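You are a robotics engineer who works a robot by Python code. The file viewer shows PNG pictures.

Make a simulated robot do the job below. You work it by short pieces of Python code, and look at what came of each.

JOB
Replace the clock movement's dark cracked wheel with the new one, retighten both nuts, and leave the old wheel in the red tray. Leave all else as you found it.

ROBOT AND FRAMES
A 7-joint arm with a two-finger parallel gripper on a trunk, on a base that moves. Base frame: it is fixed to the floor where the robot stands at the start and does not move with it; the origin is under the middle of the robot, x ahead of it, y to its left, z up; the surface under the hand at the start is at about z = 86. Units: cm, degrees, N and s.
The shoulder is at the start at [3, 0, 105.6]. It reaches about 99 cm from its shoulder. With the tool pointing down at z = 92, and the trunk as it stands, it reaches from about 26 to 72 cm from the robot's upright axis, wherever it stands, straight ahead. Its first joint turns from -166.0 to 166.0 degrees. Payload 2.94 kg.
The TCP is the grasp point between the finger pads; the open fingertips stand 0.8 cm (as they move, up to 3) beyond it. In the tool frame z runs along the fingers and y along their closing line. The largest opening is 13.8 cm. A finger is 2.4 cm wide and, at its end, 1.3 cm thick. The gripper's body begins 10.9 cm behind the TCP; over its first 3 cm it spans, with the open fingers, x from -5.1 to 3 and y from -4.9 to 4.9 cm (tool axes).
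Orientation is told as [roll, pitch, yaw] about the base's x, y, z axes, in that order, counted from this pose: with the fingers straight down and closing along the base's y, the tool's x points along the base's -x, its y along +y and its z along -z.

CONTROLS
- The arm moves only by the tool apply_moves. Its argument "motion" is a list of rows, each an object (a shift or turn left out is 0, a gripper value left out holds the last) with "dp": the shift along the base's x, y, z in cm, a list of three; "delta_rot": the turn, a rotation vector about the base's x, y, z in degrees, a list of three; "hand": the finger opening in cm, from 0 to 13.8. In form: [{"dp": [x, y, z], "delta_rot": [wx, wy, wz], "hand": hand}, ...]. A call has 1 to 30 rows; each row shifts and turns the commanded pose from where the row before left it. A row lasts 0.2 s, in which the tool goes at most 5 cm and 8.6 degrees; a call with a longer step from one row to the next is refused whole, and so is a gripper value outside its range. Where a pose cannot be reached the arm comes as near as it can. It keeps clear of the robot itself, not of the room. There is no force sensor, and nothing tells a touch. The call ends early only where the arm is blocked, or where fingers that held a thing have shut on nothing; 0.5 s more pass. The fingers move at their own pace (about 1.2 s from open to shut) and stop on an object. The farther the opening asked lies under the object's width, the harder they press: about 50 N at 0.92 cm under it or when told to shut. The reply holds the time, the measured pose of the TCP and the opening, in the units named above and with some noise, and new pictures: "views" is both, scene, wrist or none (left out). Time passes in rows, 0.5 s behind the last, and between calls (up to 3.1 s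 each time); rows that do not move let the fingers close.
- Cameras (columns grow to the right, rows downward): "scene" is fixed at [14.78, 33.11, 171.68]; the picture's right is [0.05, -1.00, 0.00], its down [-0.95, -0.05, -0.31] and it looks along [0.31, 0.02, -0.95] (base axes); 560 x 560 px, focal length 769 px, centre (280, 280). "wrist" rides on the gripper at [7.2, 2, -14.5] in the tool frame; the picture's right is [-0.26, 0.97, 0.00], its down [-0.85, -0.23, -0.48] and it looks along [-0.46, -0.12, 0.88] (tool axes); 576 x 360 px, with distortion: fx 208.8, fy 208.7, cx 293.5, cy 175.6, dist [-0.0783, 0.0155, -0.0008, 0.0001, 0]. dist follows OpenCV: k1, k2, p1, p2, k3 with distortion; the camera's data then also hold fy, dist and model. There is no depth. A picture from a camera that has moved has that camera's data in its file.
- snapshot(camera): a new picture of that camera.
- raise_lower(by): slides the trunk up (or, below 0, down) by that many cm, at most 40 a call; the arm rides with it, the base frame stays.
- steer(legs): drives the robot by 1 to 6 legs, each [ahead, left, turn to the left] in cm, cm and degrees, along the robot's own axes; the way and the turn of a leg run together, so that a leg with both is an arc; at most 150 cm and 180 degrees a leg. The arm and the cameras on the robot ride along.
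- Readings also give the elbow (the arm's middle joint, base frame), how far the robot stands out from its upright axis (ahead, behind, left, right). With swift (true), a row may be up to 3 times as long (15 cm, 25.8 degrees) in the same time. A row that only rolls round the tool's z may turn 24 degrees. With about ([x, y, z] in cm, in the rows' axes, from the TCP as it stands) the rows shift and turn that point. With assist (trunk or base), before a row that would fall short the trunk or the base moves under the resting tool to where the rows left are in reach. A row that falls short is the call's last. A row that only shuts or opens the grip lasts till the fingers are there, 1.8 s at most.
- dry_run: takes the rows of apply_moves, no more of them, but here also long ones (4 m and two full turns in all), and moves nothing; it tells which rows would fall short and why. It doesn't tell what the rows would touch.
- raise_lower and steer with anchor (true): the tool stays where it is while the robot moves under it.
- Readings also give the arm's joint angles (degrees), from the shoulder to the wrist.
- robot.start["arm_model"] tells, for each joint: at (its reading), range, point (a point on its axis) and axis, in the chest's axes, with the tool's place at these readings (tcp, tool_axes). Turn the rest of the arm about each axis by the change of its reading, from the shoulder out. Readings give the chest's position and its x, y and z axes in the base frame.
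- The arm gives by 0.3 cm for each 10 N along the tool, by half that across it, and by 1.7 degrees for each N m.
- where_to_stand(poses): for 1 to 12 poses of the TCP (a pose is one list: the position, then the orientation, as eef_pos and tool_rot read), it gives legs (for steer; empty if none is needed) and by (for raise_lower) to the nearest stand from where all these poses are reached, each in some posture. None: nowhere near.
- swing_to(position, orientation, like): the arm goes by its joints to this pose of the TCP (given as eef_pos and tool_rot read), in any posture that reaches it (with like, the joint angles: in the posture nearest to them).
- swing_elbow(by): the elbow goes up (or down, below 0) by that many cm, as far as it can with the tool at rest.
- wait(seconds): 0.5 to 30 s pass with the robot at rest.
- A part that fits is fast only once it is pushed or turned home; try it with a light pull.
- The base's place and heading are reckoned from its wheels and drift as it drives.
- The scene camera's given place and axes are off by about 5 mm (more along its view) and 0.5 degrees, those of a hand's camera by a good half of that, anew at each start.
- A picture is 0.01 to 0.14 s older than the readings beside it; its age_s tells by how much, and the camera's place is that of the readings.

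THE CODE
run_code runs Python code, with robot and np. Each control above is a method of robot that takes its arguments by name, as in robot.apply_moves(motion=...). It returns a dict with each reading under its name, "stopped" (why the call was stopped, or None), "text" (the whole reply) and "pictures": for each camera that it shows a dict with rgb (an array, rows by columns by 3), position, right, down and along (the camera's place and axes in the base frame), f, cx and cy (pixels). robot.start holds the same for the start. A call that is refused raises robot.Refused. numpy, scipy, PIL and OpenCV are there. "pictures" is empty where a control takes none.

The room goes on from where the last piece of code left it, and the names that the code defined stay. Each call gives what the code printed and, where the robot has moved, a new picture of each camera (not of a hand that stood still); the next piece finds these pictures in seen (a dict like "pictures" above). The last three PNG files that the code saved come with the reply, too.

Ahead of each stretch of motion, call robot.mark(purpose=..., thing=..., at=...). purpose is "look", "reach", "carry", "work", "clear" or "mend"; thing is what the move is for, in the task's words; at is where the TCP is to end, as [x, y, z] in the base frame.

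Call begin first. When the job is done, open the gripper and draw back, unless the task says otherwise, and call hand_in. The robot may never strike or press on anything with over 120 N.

Request:
begin()

```text
The code runs in /workdir/runs/start0.
clock: 0.0
eef_pos: [40.23, 16.29, 109.86]
tool_rot: [0.0, 0.0, 0.1]
width: 13.79
joint angles: [-25.5, 3.6, -2.0, 98.7, 0.1, 77.6, 23.5]
elbow: [8.16, 2.22, 141.21]
trunk travel left (down, up): [-27.6, 17.8]
robot x, y, heading: [0.21, -0.12, 0.1]
stands out: [45.3, 28.3, 28.6, 28.3]
chest position: [0.03, 0.07, 105.51]
chest axes: [[1.0, 0.0, 0.0], [0.0, 1.0, 0.0], [0.0, 0.0, 1.0]]
at 0 s; pictures: scene, wrist
```

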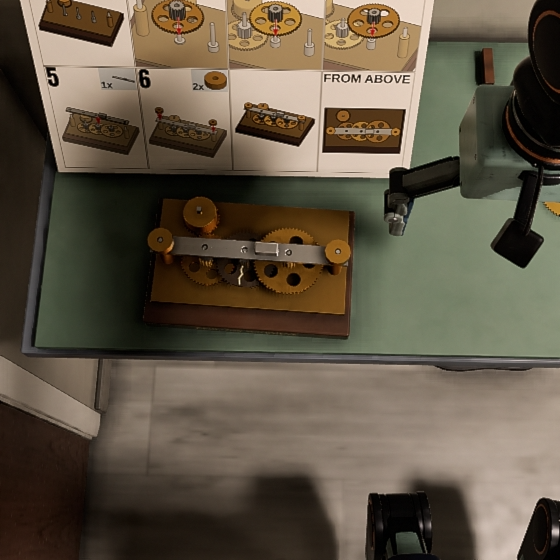

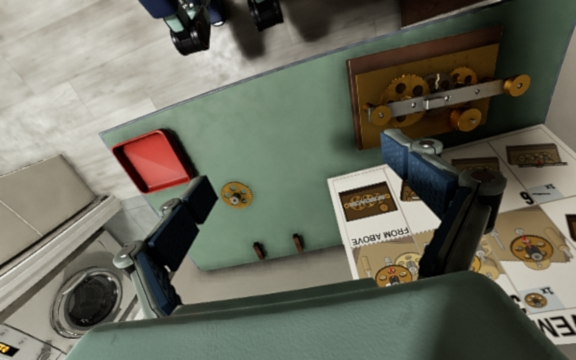

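```python
import cv2, json
from PIL import Image
print({k:(v if k!='pictures' else None) for k,v in robot.start.items()})
P=robot.start['pictures']
for k,v in P.items():
    print(k,{a:b for a,b in v.items() if a!='rgb'})
def crop(p,box,s,name):
    im=Image.fromarray(p['rgb'] if isinstance(p,dict) else p).crop(box)
    im=im.resize((im.width*s,im.height*s),Image.BICUBIC); im.save(name)
crop(P['scene'],(130,180,370,350),5,'a.png')
crop(P['scene'],(20,0,440,180),3,'b.png')
crop(P['wrist'],(0,0,576,360),2,'c.png')
```

```text
{'stopped': None, 'text': 'clock: 0.0\neef_pos: [40.23, 16.29, 109.86]\ntool_rot: [0.0, 0.0, 0.1]\nwidth: 13.79\njoint angles: [-25.5, 3.6, -2.0, 98.7, 0.1, 77.6, 23.5]\nelbow: [8.16, 2.22, 141.21]\ntrunk travel left (down, up): [-27.6, 17.8]\nrobot x, y, heading: [0.21, -0.12, 0.1]\nstands out: [45.3, 28.3, 28.6, 28.3]\nchest position: [0.03, 0.07, 105.51]\nchest axes: [[1.0, 0.0, 0.0], [0.0, 1.0, 0.0], [0.0, 0.0, 1.0]]', 'clock': 0.0, 'eef_pos': [40.23, 16.29, 109.86], 'tool_rot': [0.0, 0.0, 0.1], 'width': 13.79, 'joint angles': [-25.5, 3.6, -2.0, 98.7, 0.1, 77.6, 23.5], 'elbow': [8.16, 2.22, 141.21], 'trunk travel left (down, up)': [-27.6, 17.8], 'robot x, y, heading': [0.21, -0.12, 0.1], 'stands out': [45.3, 28.3, 28.6, 28.3], 'chest position': [0.03, 0.07, 105.51], 'chest axes': [[1.0, 0.0, 0.0], [0.0, 1.0, 0.0], [0.0, 0.0, 1.0]], 'pictures': None, 'arm_model': {'at': [-25.49, 3.64, -2.0, 98.74, 0.15, 77.63, 23.46], 'range': [[-164.0, 164.0], [-84.0, 118.0], [-147.0, 147.0], [2.0, 147.0], [-164.0, 164.0], [-115.0, 115.0], [-172.0, 172.0]], 'point': [[3.0, 0.0, -14.0], [3.0, 0.0, 0.0], [3.62, 0.3, 10.78], [8.19, 2.34, 35.71], [18.9, 7.0, 36.65], [40.22, 16.26, 31.55], [40.22, 16.26, 24.55]], 'axis': [[0.0, 0.0, -1.0], [-0.4304, 0.9026, 0.0], [0.0573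, 0.0273, 0.998], [-0.3987, 0.9171, -0.0022], [0.896, 0.389, -0.2143], [-0.3982, 0.9173, 0.0003], [-0.0002, 0.0002, -1.0]], 'slides': [False, False, False, False, False, False, False], 'tcp': [40.22, 16.26, 4.35], 'tool_axes': [[-1.0, 0.0, 0.0002], [0.0, 1.0, 0.0002], [-0.0002, 0.0002, -1.0]]}}
scene {'position': array([ 14.78,  33.11, 171.68]), 'right': array([ 0.0511, -0.9987,  0.    ]), 'down': array([-0.9505, -0.0486, -0.3068]), 'along': array([ 0.3064,  0.0157, -0.9518]), 'f': 769.3, 'cx': 280.0, 'cy': 280.0, 'age_s': 0.046}
wrist {'position': array([ 33.12,  18.2 , 124.25]), 'right': array([ 2.625e-01,  9.649e-01, -2.000e-04]), 'down': array([ 0.8482, -0.2307,  0.4769]), 'along': array([ 0.4601, -0.1254, -0.8789]), 'f': 208.8, 'cx': 293.5, 'cy': 175.6, 'fy': 208.7, 'dist': array([-0.0783,  0.0155, -0.0008,  0.0001,  0.    ]), 'model': 'radial', 'age_s': 0.033}
at 0 s; pictures: a.png, b.png, c.png
```

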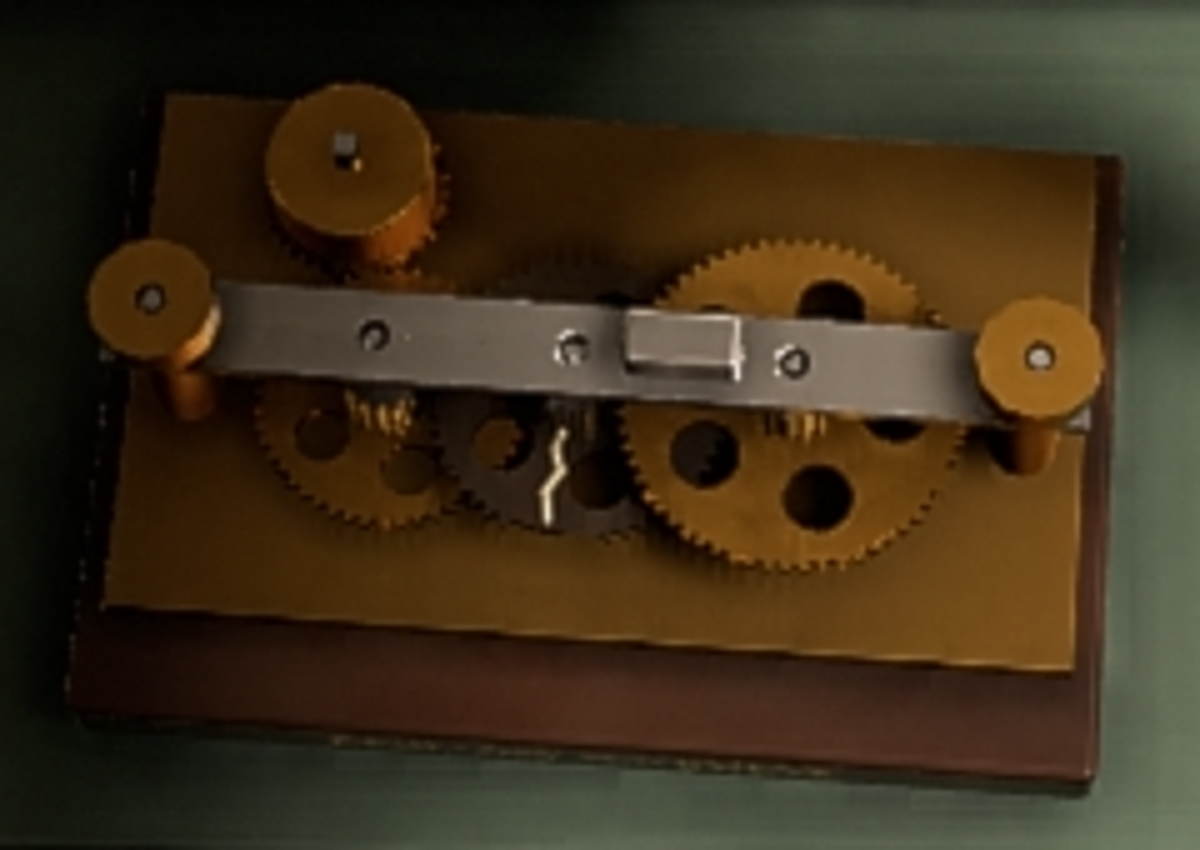

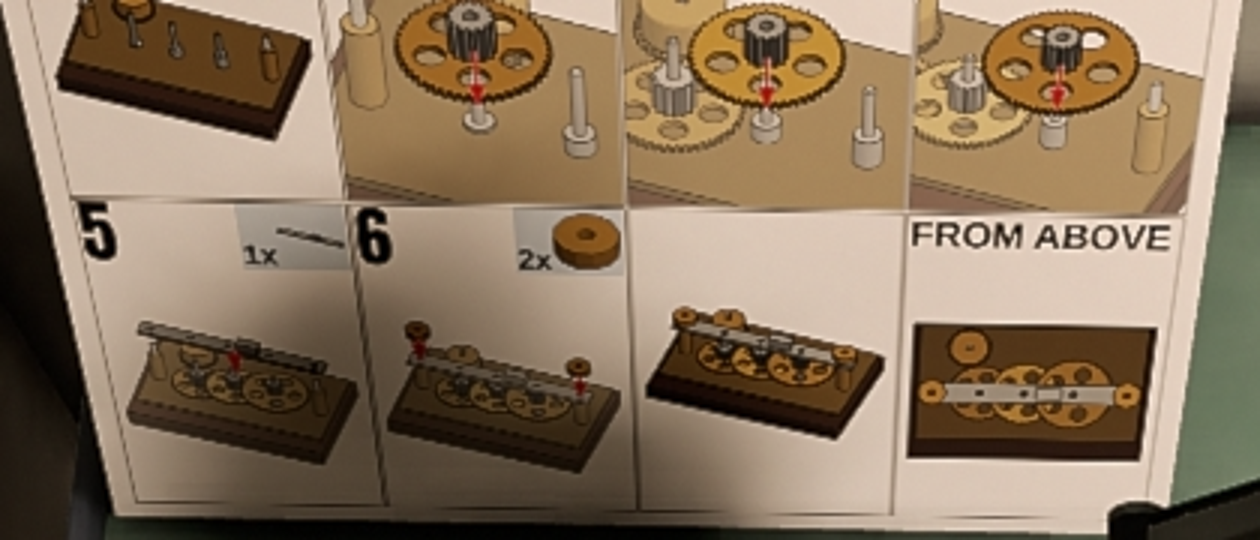

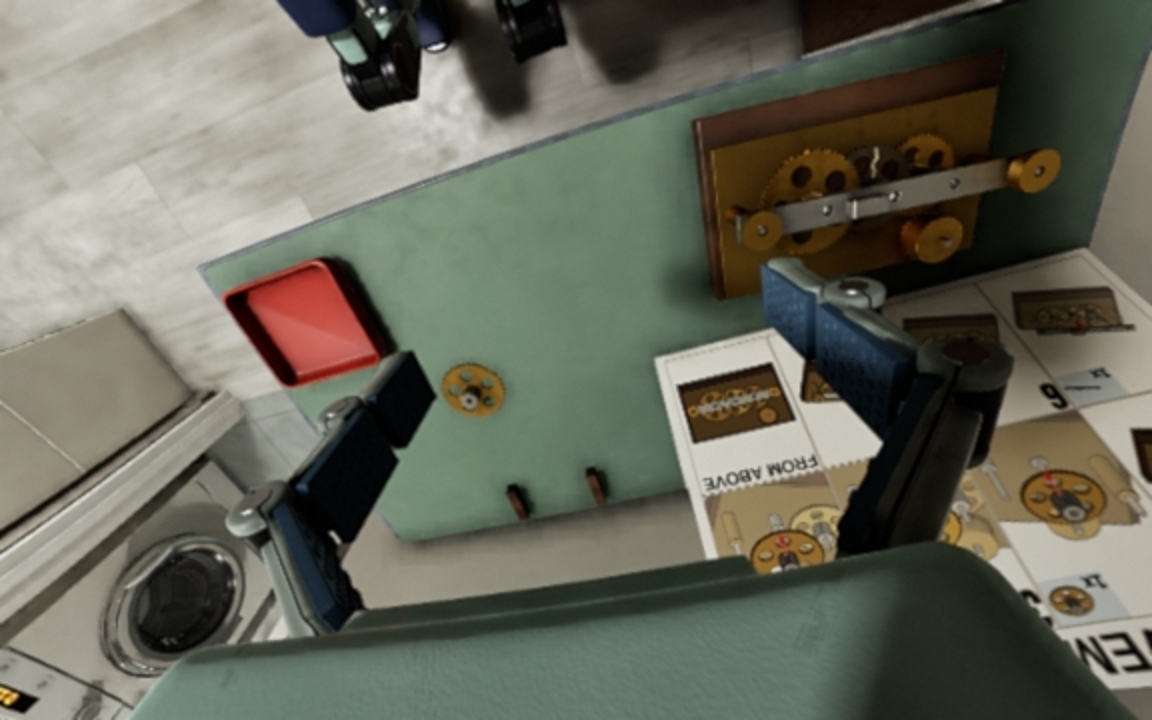

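```python
from scipy.spatial.transform import Rotation as R
def snap(cam,n=6):
    ps=[robot.snapshot(camera=cam) for _ in range(n)]
    pp=[q['pictures'][cam] for q in ps]
    p=dict(pp[-1]); p['f32']=np.mean([q['rgb'].astype(np.float32) for q in pp],0)
    p['rgb']=np.clip(p['f32']+.5,0,255).astype(np.uint8)
    for k in ('position','right','down','along'): p[k]=np.mean([q[k] for q in pp],0)
    p['clock']=ps[-1].get('clock')
    p['eef']=np.mean([q['eef_pos'] for q in ps],0) if 'eef_pos' in ps[0] else None
    p['rot']=np.mean([q['tool_rot'] for q in ps],0) if 'tool_rot' in ps[0] else None
    return p
def KD(p):
    K=np.array([[p['f'],0,p['cx']],[0,p.get('fy',p['f']),p['cy']],[0,0,1.]])
    return K,np.array(p.get('dist',np.zeros(5)),float)
def RM(p): return np.array([p['right'],p['down'],p['along']],float)
def ray(p,uv):
    K,D=KD(p)
    x=cv2.undistortPointsIter(np.array([[uv]],float),K,D,None,None,(3,50,1e-9))[0,0]
    d=RM(p).T@np.array([x[0],x[1],1]); return np.array(p['position'],float),d/np.linalg.norm(d)
def onz(p,uv,z):
    o,d=ray(p,uv); return o+d*(z-o[2])/d[2]
def proj(p,X):
    K,D=KD(p); X=np.atleast_2d(np.array(X,float))
    c=(X-p['position'])@RM(p).T
    return cv2.projectPoints(c,np.zeros(3),np.zeros(3),K,D)[0][:,0]
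def tri(obs):
    A=np.zeros((3,3));b=np.zeros(3);rs=[ray(p,uv) for p,uv in obs]
    for o,d in rs:
        M=np.eye(3)-np.outer(d,d);A+=M;b+=M@o
    X=np.linalg.solve(A,b)
    return X,[round(float(np.linalg.norm(np.cross(X-o,d))),3) for o,d in rs]
def view(p,box,s,name,gamma=0.7,pts=None,grid=True):
    im=p.get('f32',p['rgb']).astype(np.float32)[box[1]:box[3],box[0]:box[2]]
    im=cv2.resize(im,None,fx=s,fy=s,interpolation=cv2.INTER_CUBIC)
    im=np.ascontiguousarray((255*np.clip(im/255,0,1)**gamma).astype(np.uint8))
    if grid:
        st=10 if s>=6 else 20
        for u in range((box[0]//st+1)*st,box[2],st):
            x=int((u-box[0]+.5)*s); cv2.line(im,(x,0),(x,8),(255,255,0),1); cv2.putText(im,str(u),(x-12,20),0,.4,(255,255,0),1)
        for v in range((box[1]//st+1)*st,box[3],st):
            y=int((v-box[1]+.5)*s); cv2.line(im,(0,y),(8,y),(255,255,0),1); cv2.putText(im,str(v),(10,y+4),0,.4,(255,255,0),1)
    if pts is not None:
        for u,v in proj(p,pts):
            cv2.circle(im,(int((u-box[0]+.5)*s),int((v-box[1]+.5)*s)),1,(0,255,255),-1)
    Image.fromarray(im).save(name)
np.set_printoptions(precision=2,suppress=True)
S0=snap('scene',10); W0=snap('wrist',10)
print(S0['clock'],W0['clock'],W0['eef'],W0['position'])
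view(S0,(135,185,365,345),6,'a.png')
view(W0,(335,15,545,160),6,'b.png')
view(W0,(320,110,576,360),5,'c.png',1)
im=Image.open('c.png').rotate(180); im.save('c.png')
```

```text
None None None [ 33.12  18.2  124.25]
at 0 s; pictures: a.png, b.png, c.png
```

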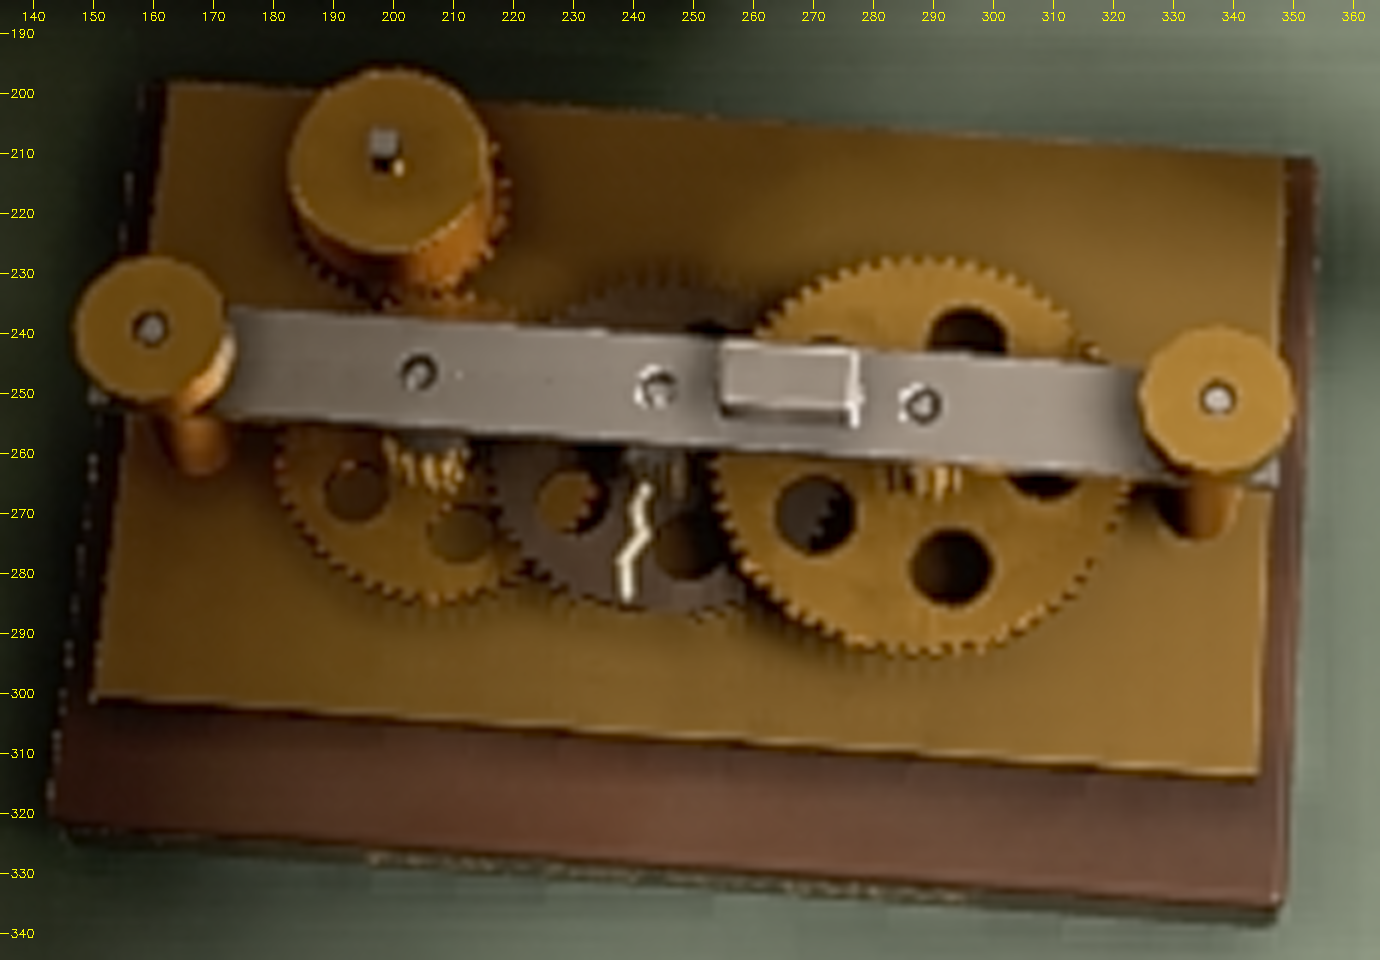

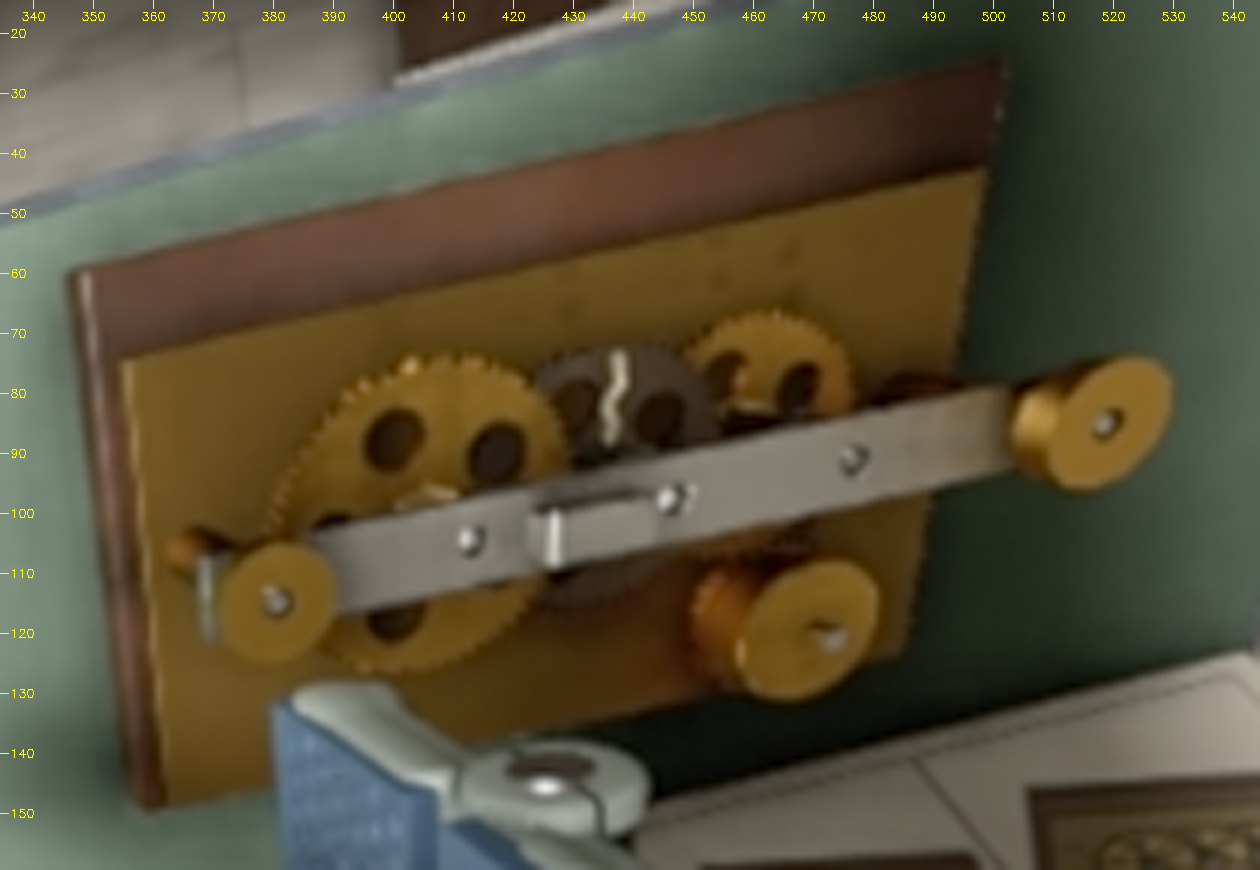

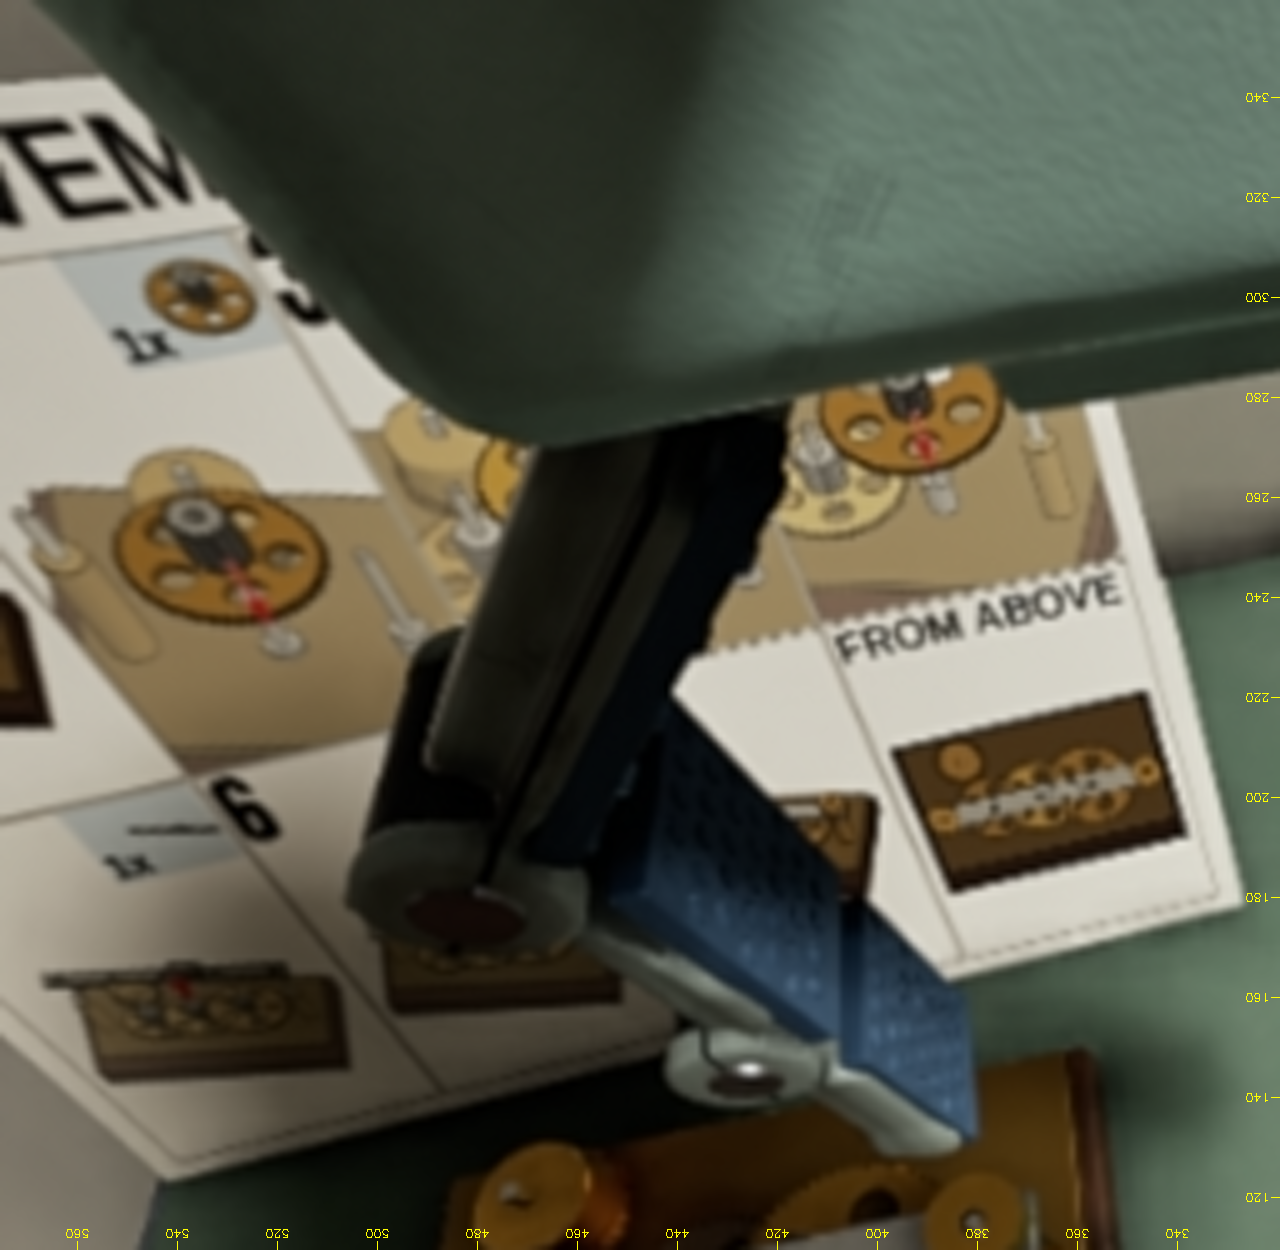

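```python
print(robot.snapshot(camera='wrist').keys())
pairs={'studL':((159.6,239.2),(518.7,85.1)),'studR':((337.5,251),(380.6,114.6)),
'a1':((204.3,246.6),(476.8,91)),'a2':((244.2,249.2),(446.4,97.5)),'a3':((288.3,252),(413,104.4)),
'barrel':((198.5,208),(473.5,120.5)),'plate_nl':((150,300.7),(499,42.2)),'plate_nr':((344.3,313.5),(356,74.5)),'plate_fr':((348.7,210.5),(362.5,148.8)),'plate_fl':((162.3,198),(485.3,123.2)),
'base_nr':((347.8,335),(348.5,59.2)),'base_nl':((143,321),(502.4,24)),
'sheet_r':((388,177),(328,179)),'sheet_l':((58,172),(543,123.5)),'tab_nr':((276.5,253.3),(427,99.5)),'tab_fr':((277.3,242.8),(426.6,108.5))}
for k,(a,b) in pairs.items(): print(k,*tri([(S0,a),(W0,b)]))
for k,uv in {'new':(237,195),'rest1':(259,250),'rest2':(298,243),'tray':(153,161),'corner':(100,133),'far':(201,269)}.items(): print(k,onz(W0,uv,86))
view(W0,(95,115,335,285),6,'a.png')
view(S0,(380,20,560,280),4,'b.png')
view(S0,(130,0,430,80),5,'c.png',1)
```

```text
dict_keys(['stopped', 'text', 'taken', 'pictures'])
studL [42.88 47.27 95.69] [0.217, 0.217]
studR [42.62 28.42 95.01] [0.353, 0.353]
a1 [42.79 42.66 94.2 ] [0.26, 0.26]
a2 [42.75 38.38 94.  ] [0.291, 0.291]
a3 [42.69 33.62 93.8 ] [0.35, 0.35]
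barrel [47.85 43.89 92.69] [0.269, 0.269]
plate_nl [37.64 48.6  90.09] [0.271, 0.271]
plate_nr [37.11 27.05 90.37] [0.389, 0.389]
plate_fr [50.32 26.9  88.07] [0.334, 0.334]
plate_fl [50.24 48.61 89.64] [0.217, 0.217]
base_nr [34.83 26.49 89.78] [0.449, 0.449]
base_nl [35.41 49.22 89.53] [0.299, 0.299]
sheet_r [62.52 20.19 73.96] [0.463, 0.463]
sheet_l [53.96 61.81 87.72] [0.081, 0.081]
tab_nr [42.01 34.86 95.21] [0.304, 0.304]
tab_fr [43.26 34.85 95.12] [0.278, 0.278]
new [54.58 -0.59 86.  ]
rest1 [72.23 -1.84 86.  ]
rest2 [72.36  8.7  86.  ]
tray [ 42.17 -14.53  86.  ]
corner [ 33.74 -21.93  86.  ]
far [ 75.66 -20.92  86.  ]
at 0 s; pictures: a.png, b.png, c.png
```

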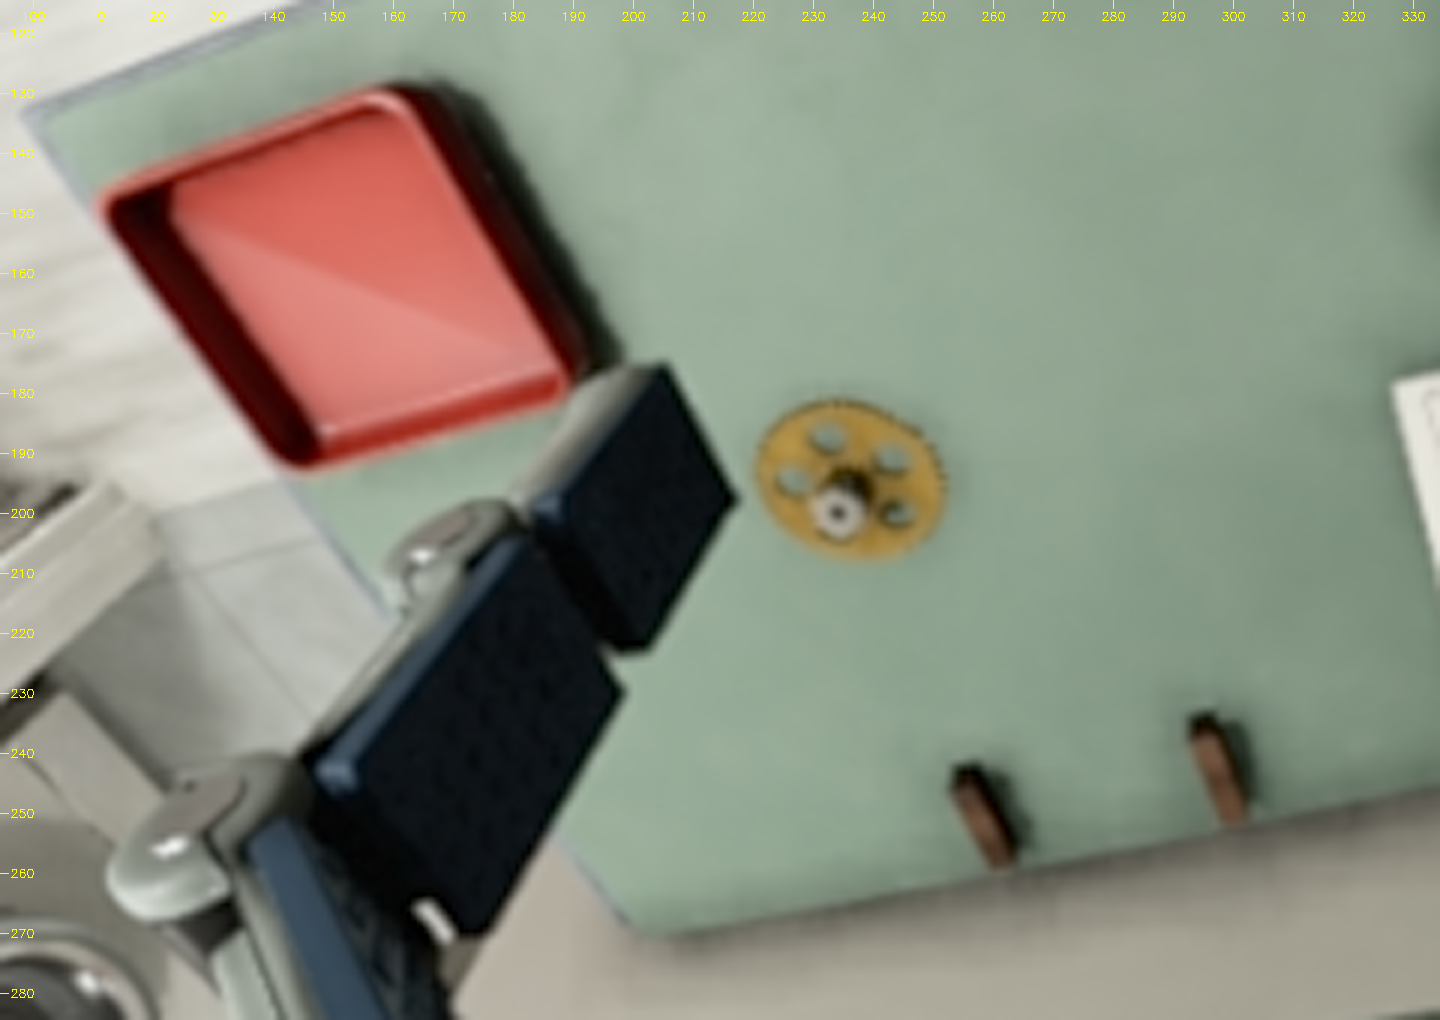

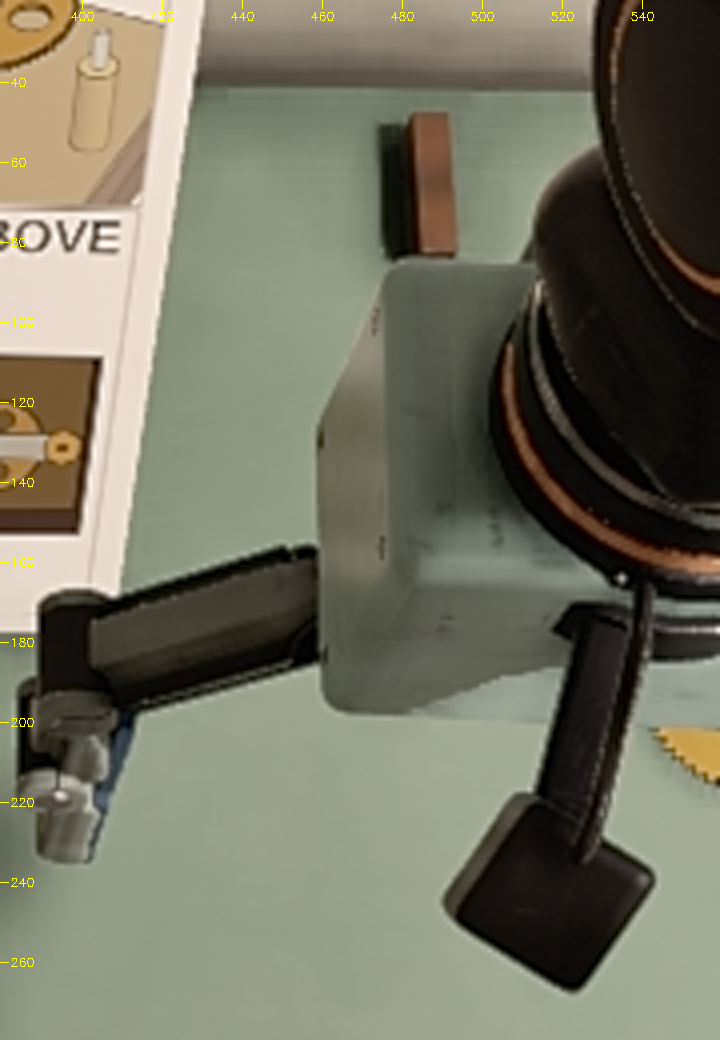

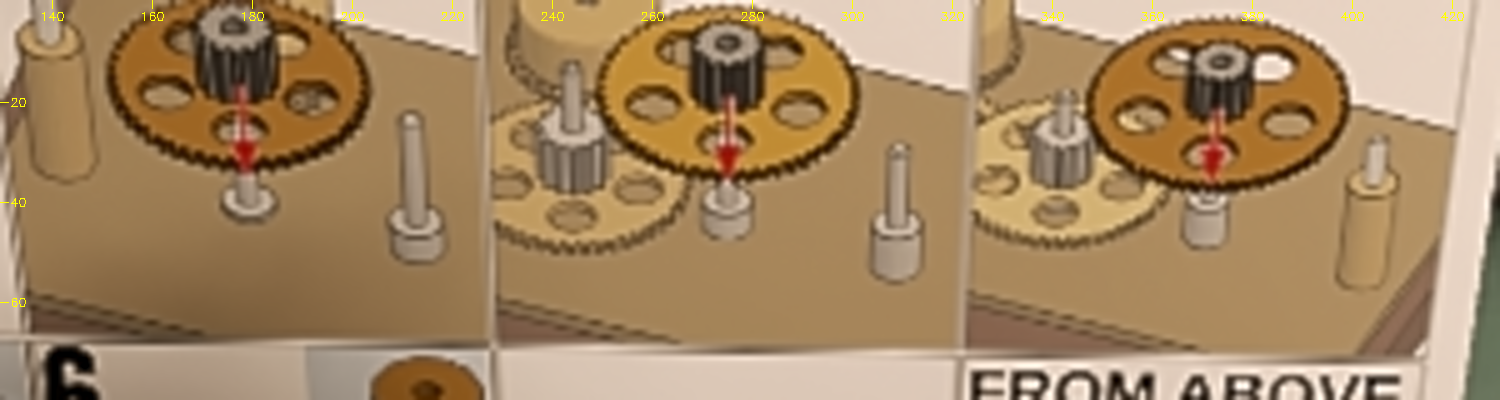

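```python
cmd={'p':np.array([40.23,16.28,109.86]),'yaw':0.0,'h':13.8}
LOG=[]
def rows_to(wps,v=4.0,w=8.4,start=None):
    # wps: list of (pos,yaw,hand[,v]) ; straight pieces
    p=cmd['p'].copy(); y=cmd['yaw']; h=cmd['h']; rows=[]
    for wp in wps:
        q=np.array(wp[0],float) if wp[0] is not None else p.copy(); yq=y if wp[1] is None else wp[1]; hq=h if wp[2] is None else wp[2]
        vv=wp[3] if len(wp)>3 else v
        d=np.linalg.norm(q-p); ww=w if d>1e-9 else (wp[3] if len(wp)>3 else 22)
        n=max(1,int(np.ceil(d/vv-1e-9)),int(np.ceil(abs(yq-y)/ww-1e-9)))
        for i in range(n):
            rows.append({'dp':((q-p)/n).tolist(),'delta_rot':[0,0,(yq-y)/n],'hand':float(hq)})
        p,y,h=q,yq,hq
    return rows,(p,y,h)
def show(r):
    print('t',r['clock'],'pos',r['eef_pos'],'rot',r['tool_rot'],'w',r['width'],'cmd',cmd['p'],round(cmd['yaw'],1),'J',r['joint angles'],'stop',r['stopped'])
def run(rows,end,**kw):
    r=robot.apply_moves(motion=rows,**kw)
    cmd['p'],cmd['yaw'],cmd['h']=end; LOG.append((dict(cmd),r)); show(r)
    if r['stopped']: print(r['text']); raise RuntimeError('stopped')
    return r
def go(*wps,**kw):
    rows,end=rows_to(wps); return run(rows,end,**kw)
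V={}
def look(name,n=6):
    w=snap('wrist',n); s=snap('scene',n); w['cmd']=dict(cmd); w['r']=LOG[-1][1] if LOG else robot.start
    V[name]=(w,s); return w,s
W0['cmd']=dict(cmd); W0['r']=robot.start; V['0']=(W0,S0)
rows,_=rows_to([([42.7,28.4,98],-125,5),(None,200,None)])
print(len(rows),robot.dry_run(motion=rows[:30])['text'])
robot.mark(purpose='reach',thing='right nut',at=[42.7,28.4,97.5])
go(([42.3,26,107.5],-55,5.0))
w,s=look('1')
print(w['position'],w['right'],w['down'],w['along'])
view(w,(0,0,576,360),2,'a.png')
```

```text
30 every row is in reach
t 1.9 pos [42.25, 26.14, 107.48] rot [-0.1, 0.1, -54.9] w 4.97 cmd [ 42.3  26.  107.5] -55 J [-34.8, 14.6, -1.6, 88.8, 0.5, 76.7, 88.1] stop None
[ 39.83  33.1  122.04] [ 0.94  0.34 -0.  ] [ 0.3  -0.83  0.47] [ 0.16 -0.45 -0.88]
at 2 s; pictures: scene, wrist, a.png
```

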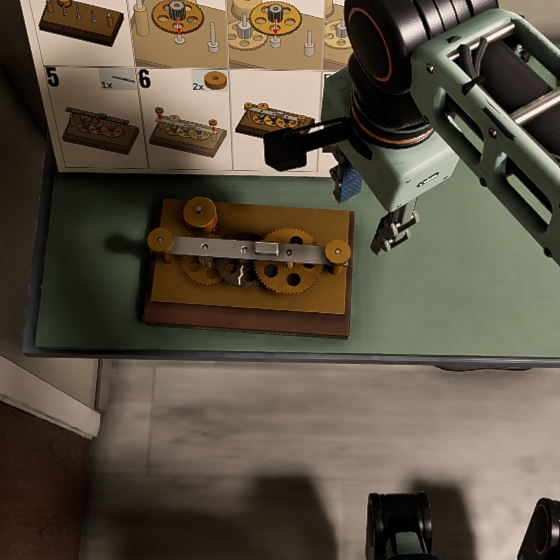

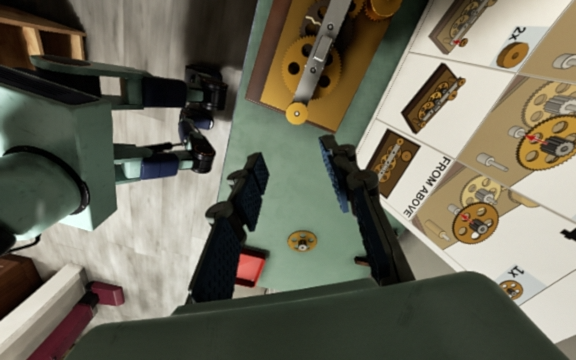

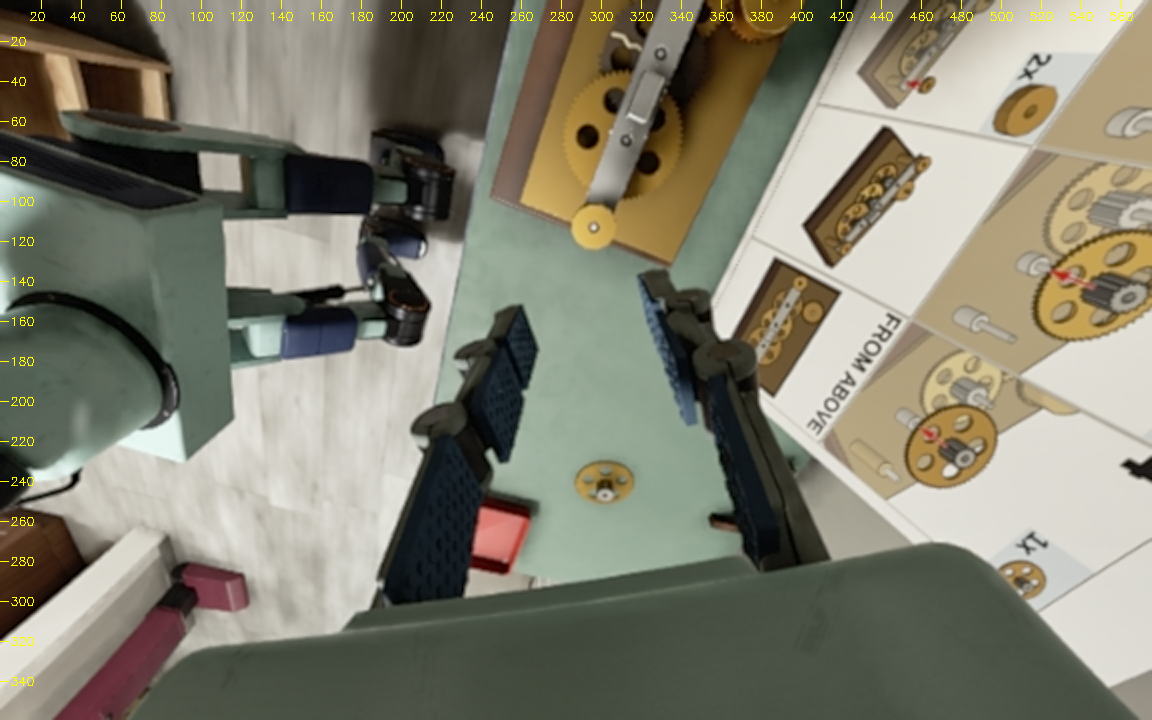

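```python
R0=np.diag([-1.,1,-1])
def Rt(rot): return R.from_euler('xyz',rot,degrees=True).as_matrix()@R0
np.set_printoptions(precision=3,suppress=True)
for k,(w,s) in V.items():
    r=w['r']; T=Rt(r['tool_rot'])
    print(k,T.T@(w['position']-r['eef_pos'])); print(RM(w)@T)
for i in range(3):
    q=robot.snapshot(camera='wrist'); print(q['text'],q['taken'],q['pictures']['wrist']['position'],q['pictures']['wrist']['right'].tolist())
w,s=V['1']
view(w,(235,0,405,170),7,'a.png')
view(s,(310,140,440,280),8,'b.png')
view(w,(225,215,385,295),8,'c.png')
```

```text
0 [  7.107   1.922 -14.39 ]
[[-0.264  0.964  0.   ]
 [-0.848 -0.232 -0.477]
 [-0.46  -0.126  0.879]]
1 [  7.111   1.997 -14.551]
[[-0.263  0.965  0.001]
 [-0.849 -0.231 -0.476]
 [-0.459 -0.126  0.88 ]]
taken  [ 39.83  33.1  122.04] [0.9405, 0.3398, -0.0031]
taken  [ 39.83  33.1  122.04] [0.9405, 0.3398, -0.0031]
taken  [ 39.83  33.1  122.04] [0.9405, 0.3398, -0.0031]
at 2 s; pictures: a.png, b.png, c.png
```

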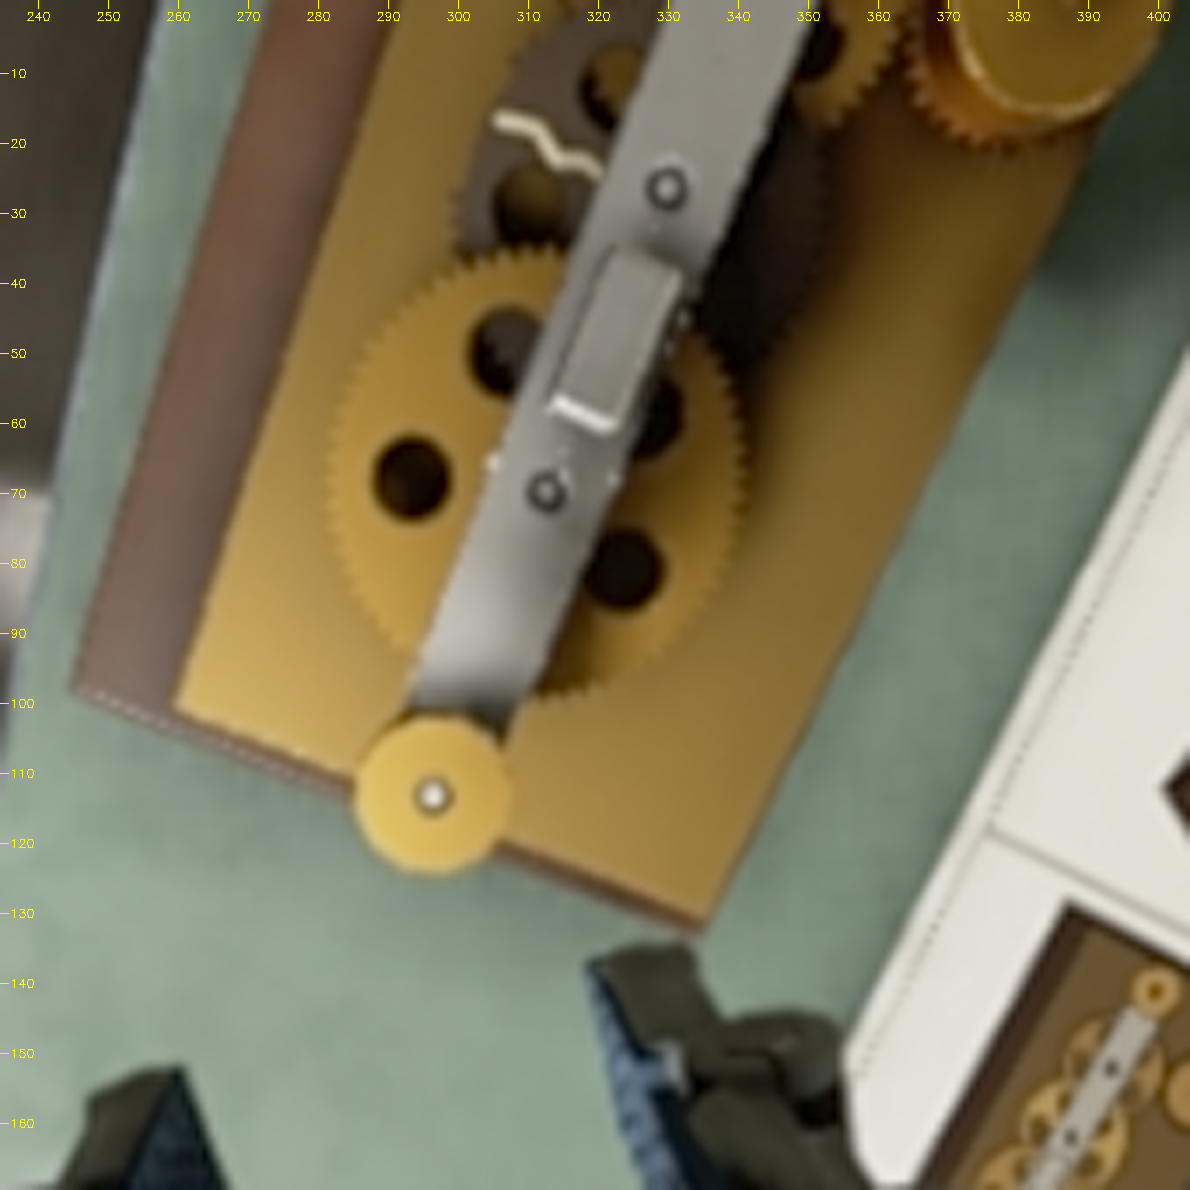

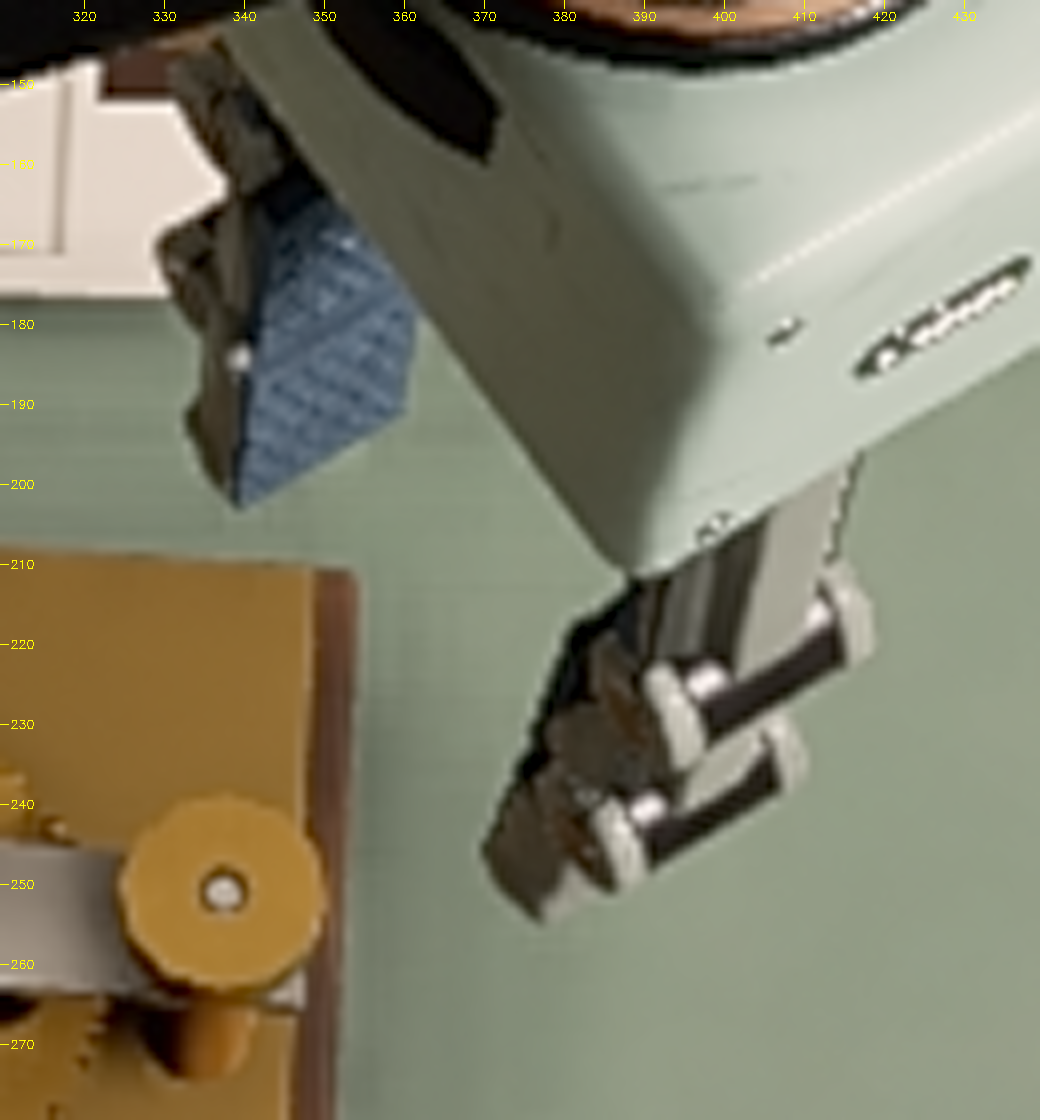

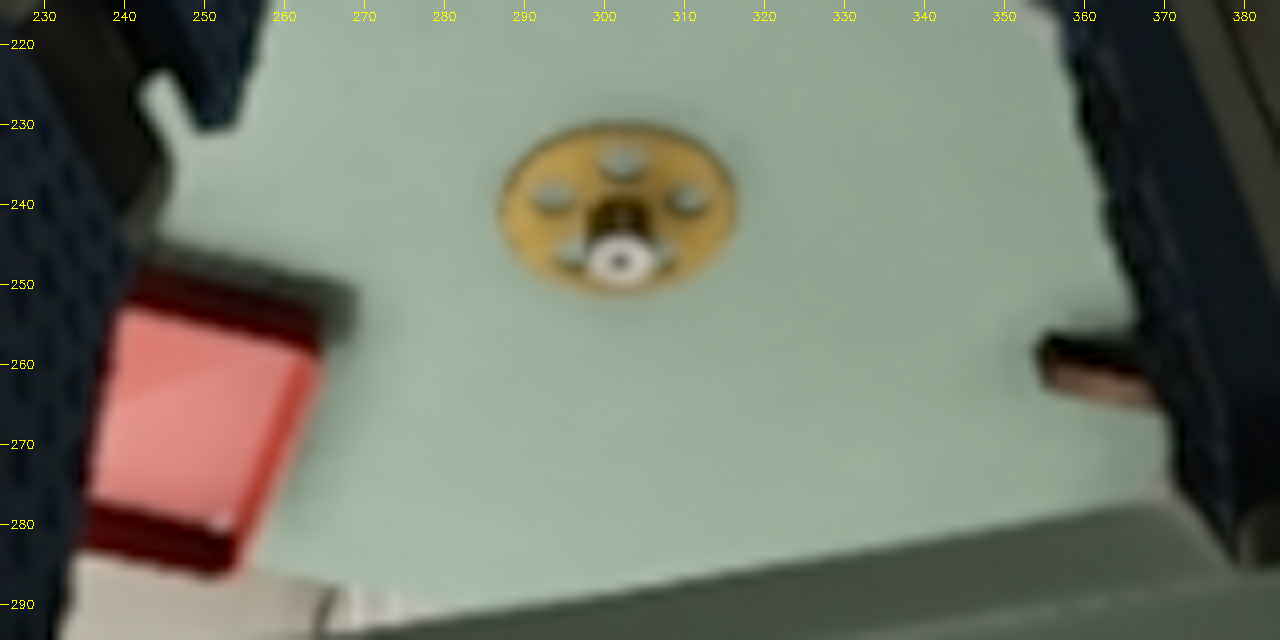

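```python
w,s=V['1']
MR=np.array([[-0.2638,0.9646,0],[-0.8482,-0.232,-0.4765],[-0.4596,-0.1257,0.8793]]);u_,_,vt=np.linalg.svd(MR);MR=u_@vt
MP=np.array([7.18,1.97,-14.5])
def tcp_of(w):
    T=RM(w).T@MR; return w['position']-T@MP,T
for k in V: print(k,tcp_of(V[k][0])[0],V[k][0]['cmd'])
p,T=tcp_of(w)
for uv in [(318.3,137),(260.3,152)]:
    o,d=ray(w,uv); o=T.T@(o-p); d=T.T@d; print(o+d*(1.2-o[0])/d[0])
X,e=tri([(w,(318.3,137)),(s,(339.5,203))]); print(T.T@(X-p),e)
p0,T0=tcp_of(W0)
for uv in [(380.5,132),(205,175.3)]:
    o,d=ray(W0,uv); o=T0.T@(o-p0); d=T0.T@d; print(o+d*(1.2-o[0])/d[0])
for a,b in [((380.6,114.6),(296.4,113.1)),((413,104.4),(312.7,70)),((446.4,97.5),(329.8,26.5)),((356,74.5),(259.4,100.6)),((362.5,148.8),(335.8,131.4)),((234.2,199.8),(302,247))]:
    print(tri([(W0,a),(w,b)]))
go(([42.7,28.4,102.5],-125,4.0))
w,s=look('2')
print(tcp_of(w)[0])
view(w,(225,20,425,190),7,'a.png')
view(s,(280,180,400,300),8,'b.png')
```

```text
0 [ 40.309  16.234 109.755] {'p': array([ 40.23,  16.28, 109.86]), 'yaw': 0.0, 'h': 13.8}
1 [ 42.3    26.112 107.523] {'p': array([ 42.3,  26. , 107.5]), 'yaw': -55, 'h': 5.0}
[1.2   2.549 2.845]
[ 1.2   -2.742  2.868]
[1.994 2.473 0.412] [0.042, 0.042]
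[1.2   7.046 0.482]
[ 1.2   -7.389  0.748]
(array([41.977, 28.108, 95.717]), [0.064, 0.064])
(array([42.158, 33.362, 94.165]), [0.06, 0.06])
(array([42.311, 38.24 , 94.142]), [0.107, 0.107])
(array([36.7  , 26.934, 90.197]), [0.086, 0.086])
(array([49.206, 26.49 , 89.762]), [0.035, 0.035])
(array([53.779, -0.112, 89.006]), [0.065, 0.065])
t 4.3 pos [42.52, 28.6, 102.43] rot [-0.1, 0.0, -125.3] w 3.96 cmd [ 42.7  28.4 102.5] -125 J [-43.7, 18.9, -10.2, 91.6, 3.6, 69.9, 158.1] stop None
[ 42.568  28.486 102.443]
at 4 s; pictures: scene, wrist, a.png, b.png
```

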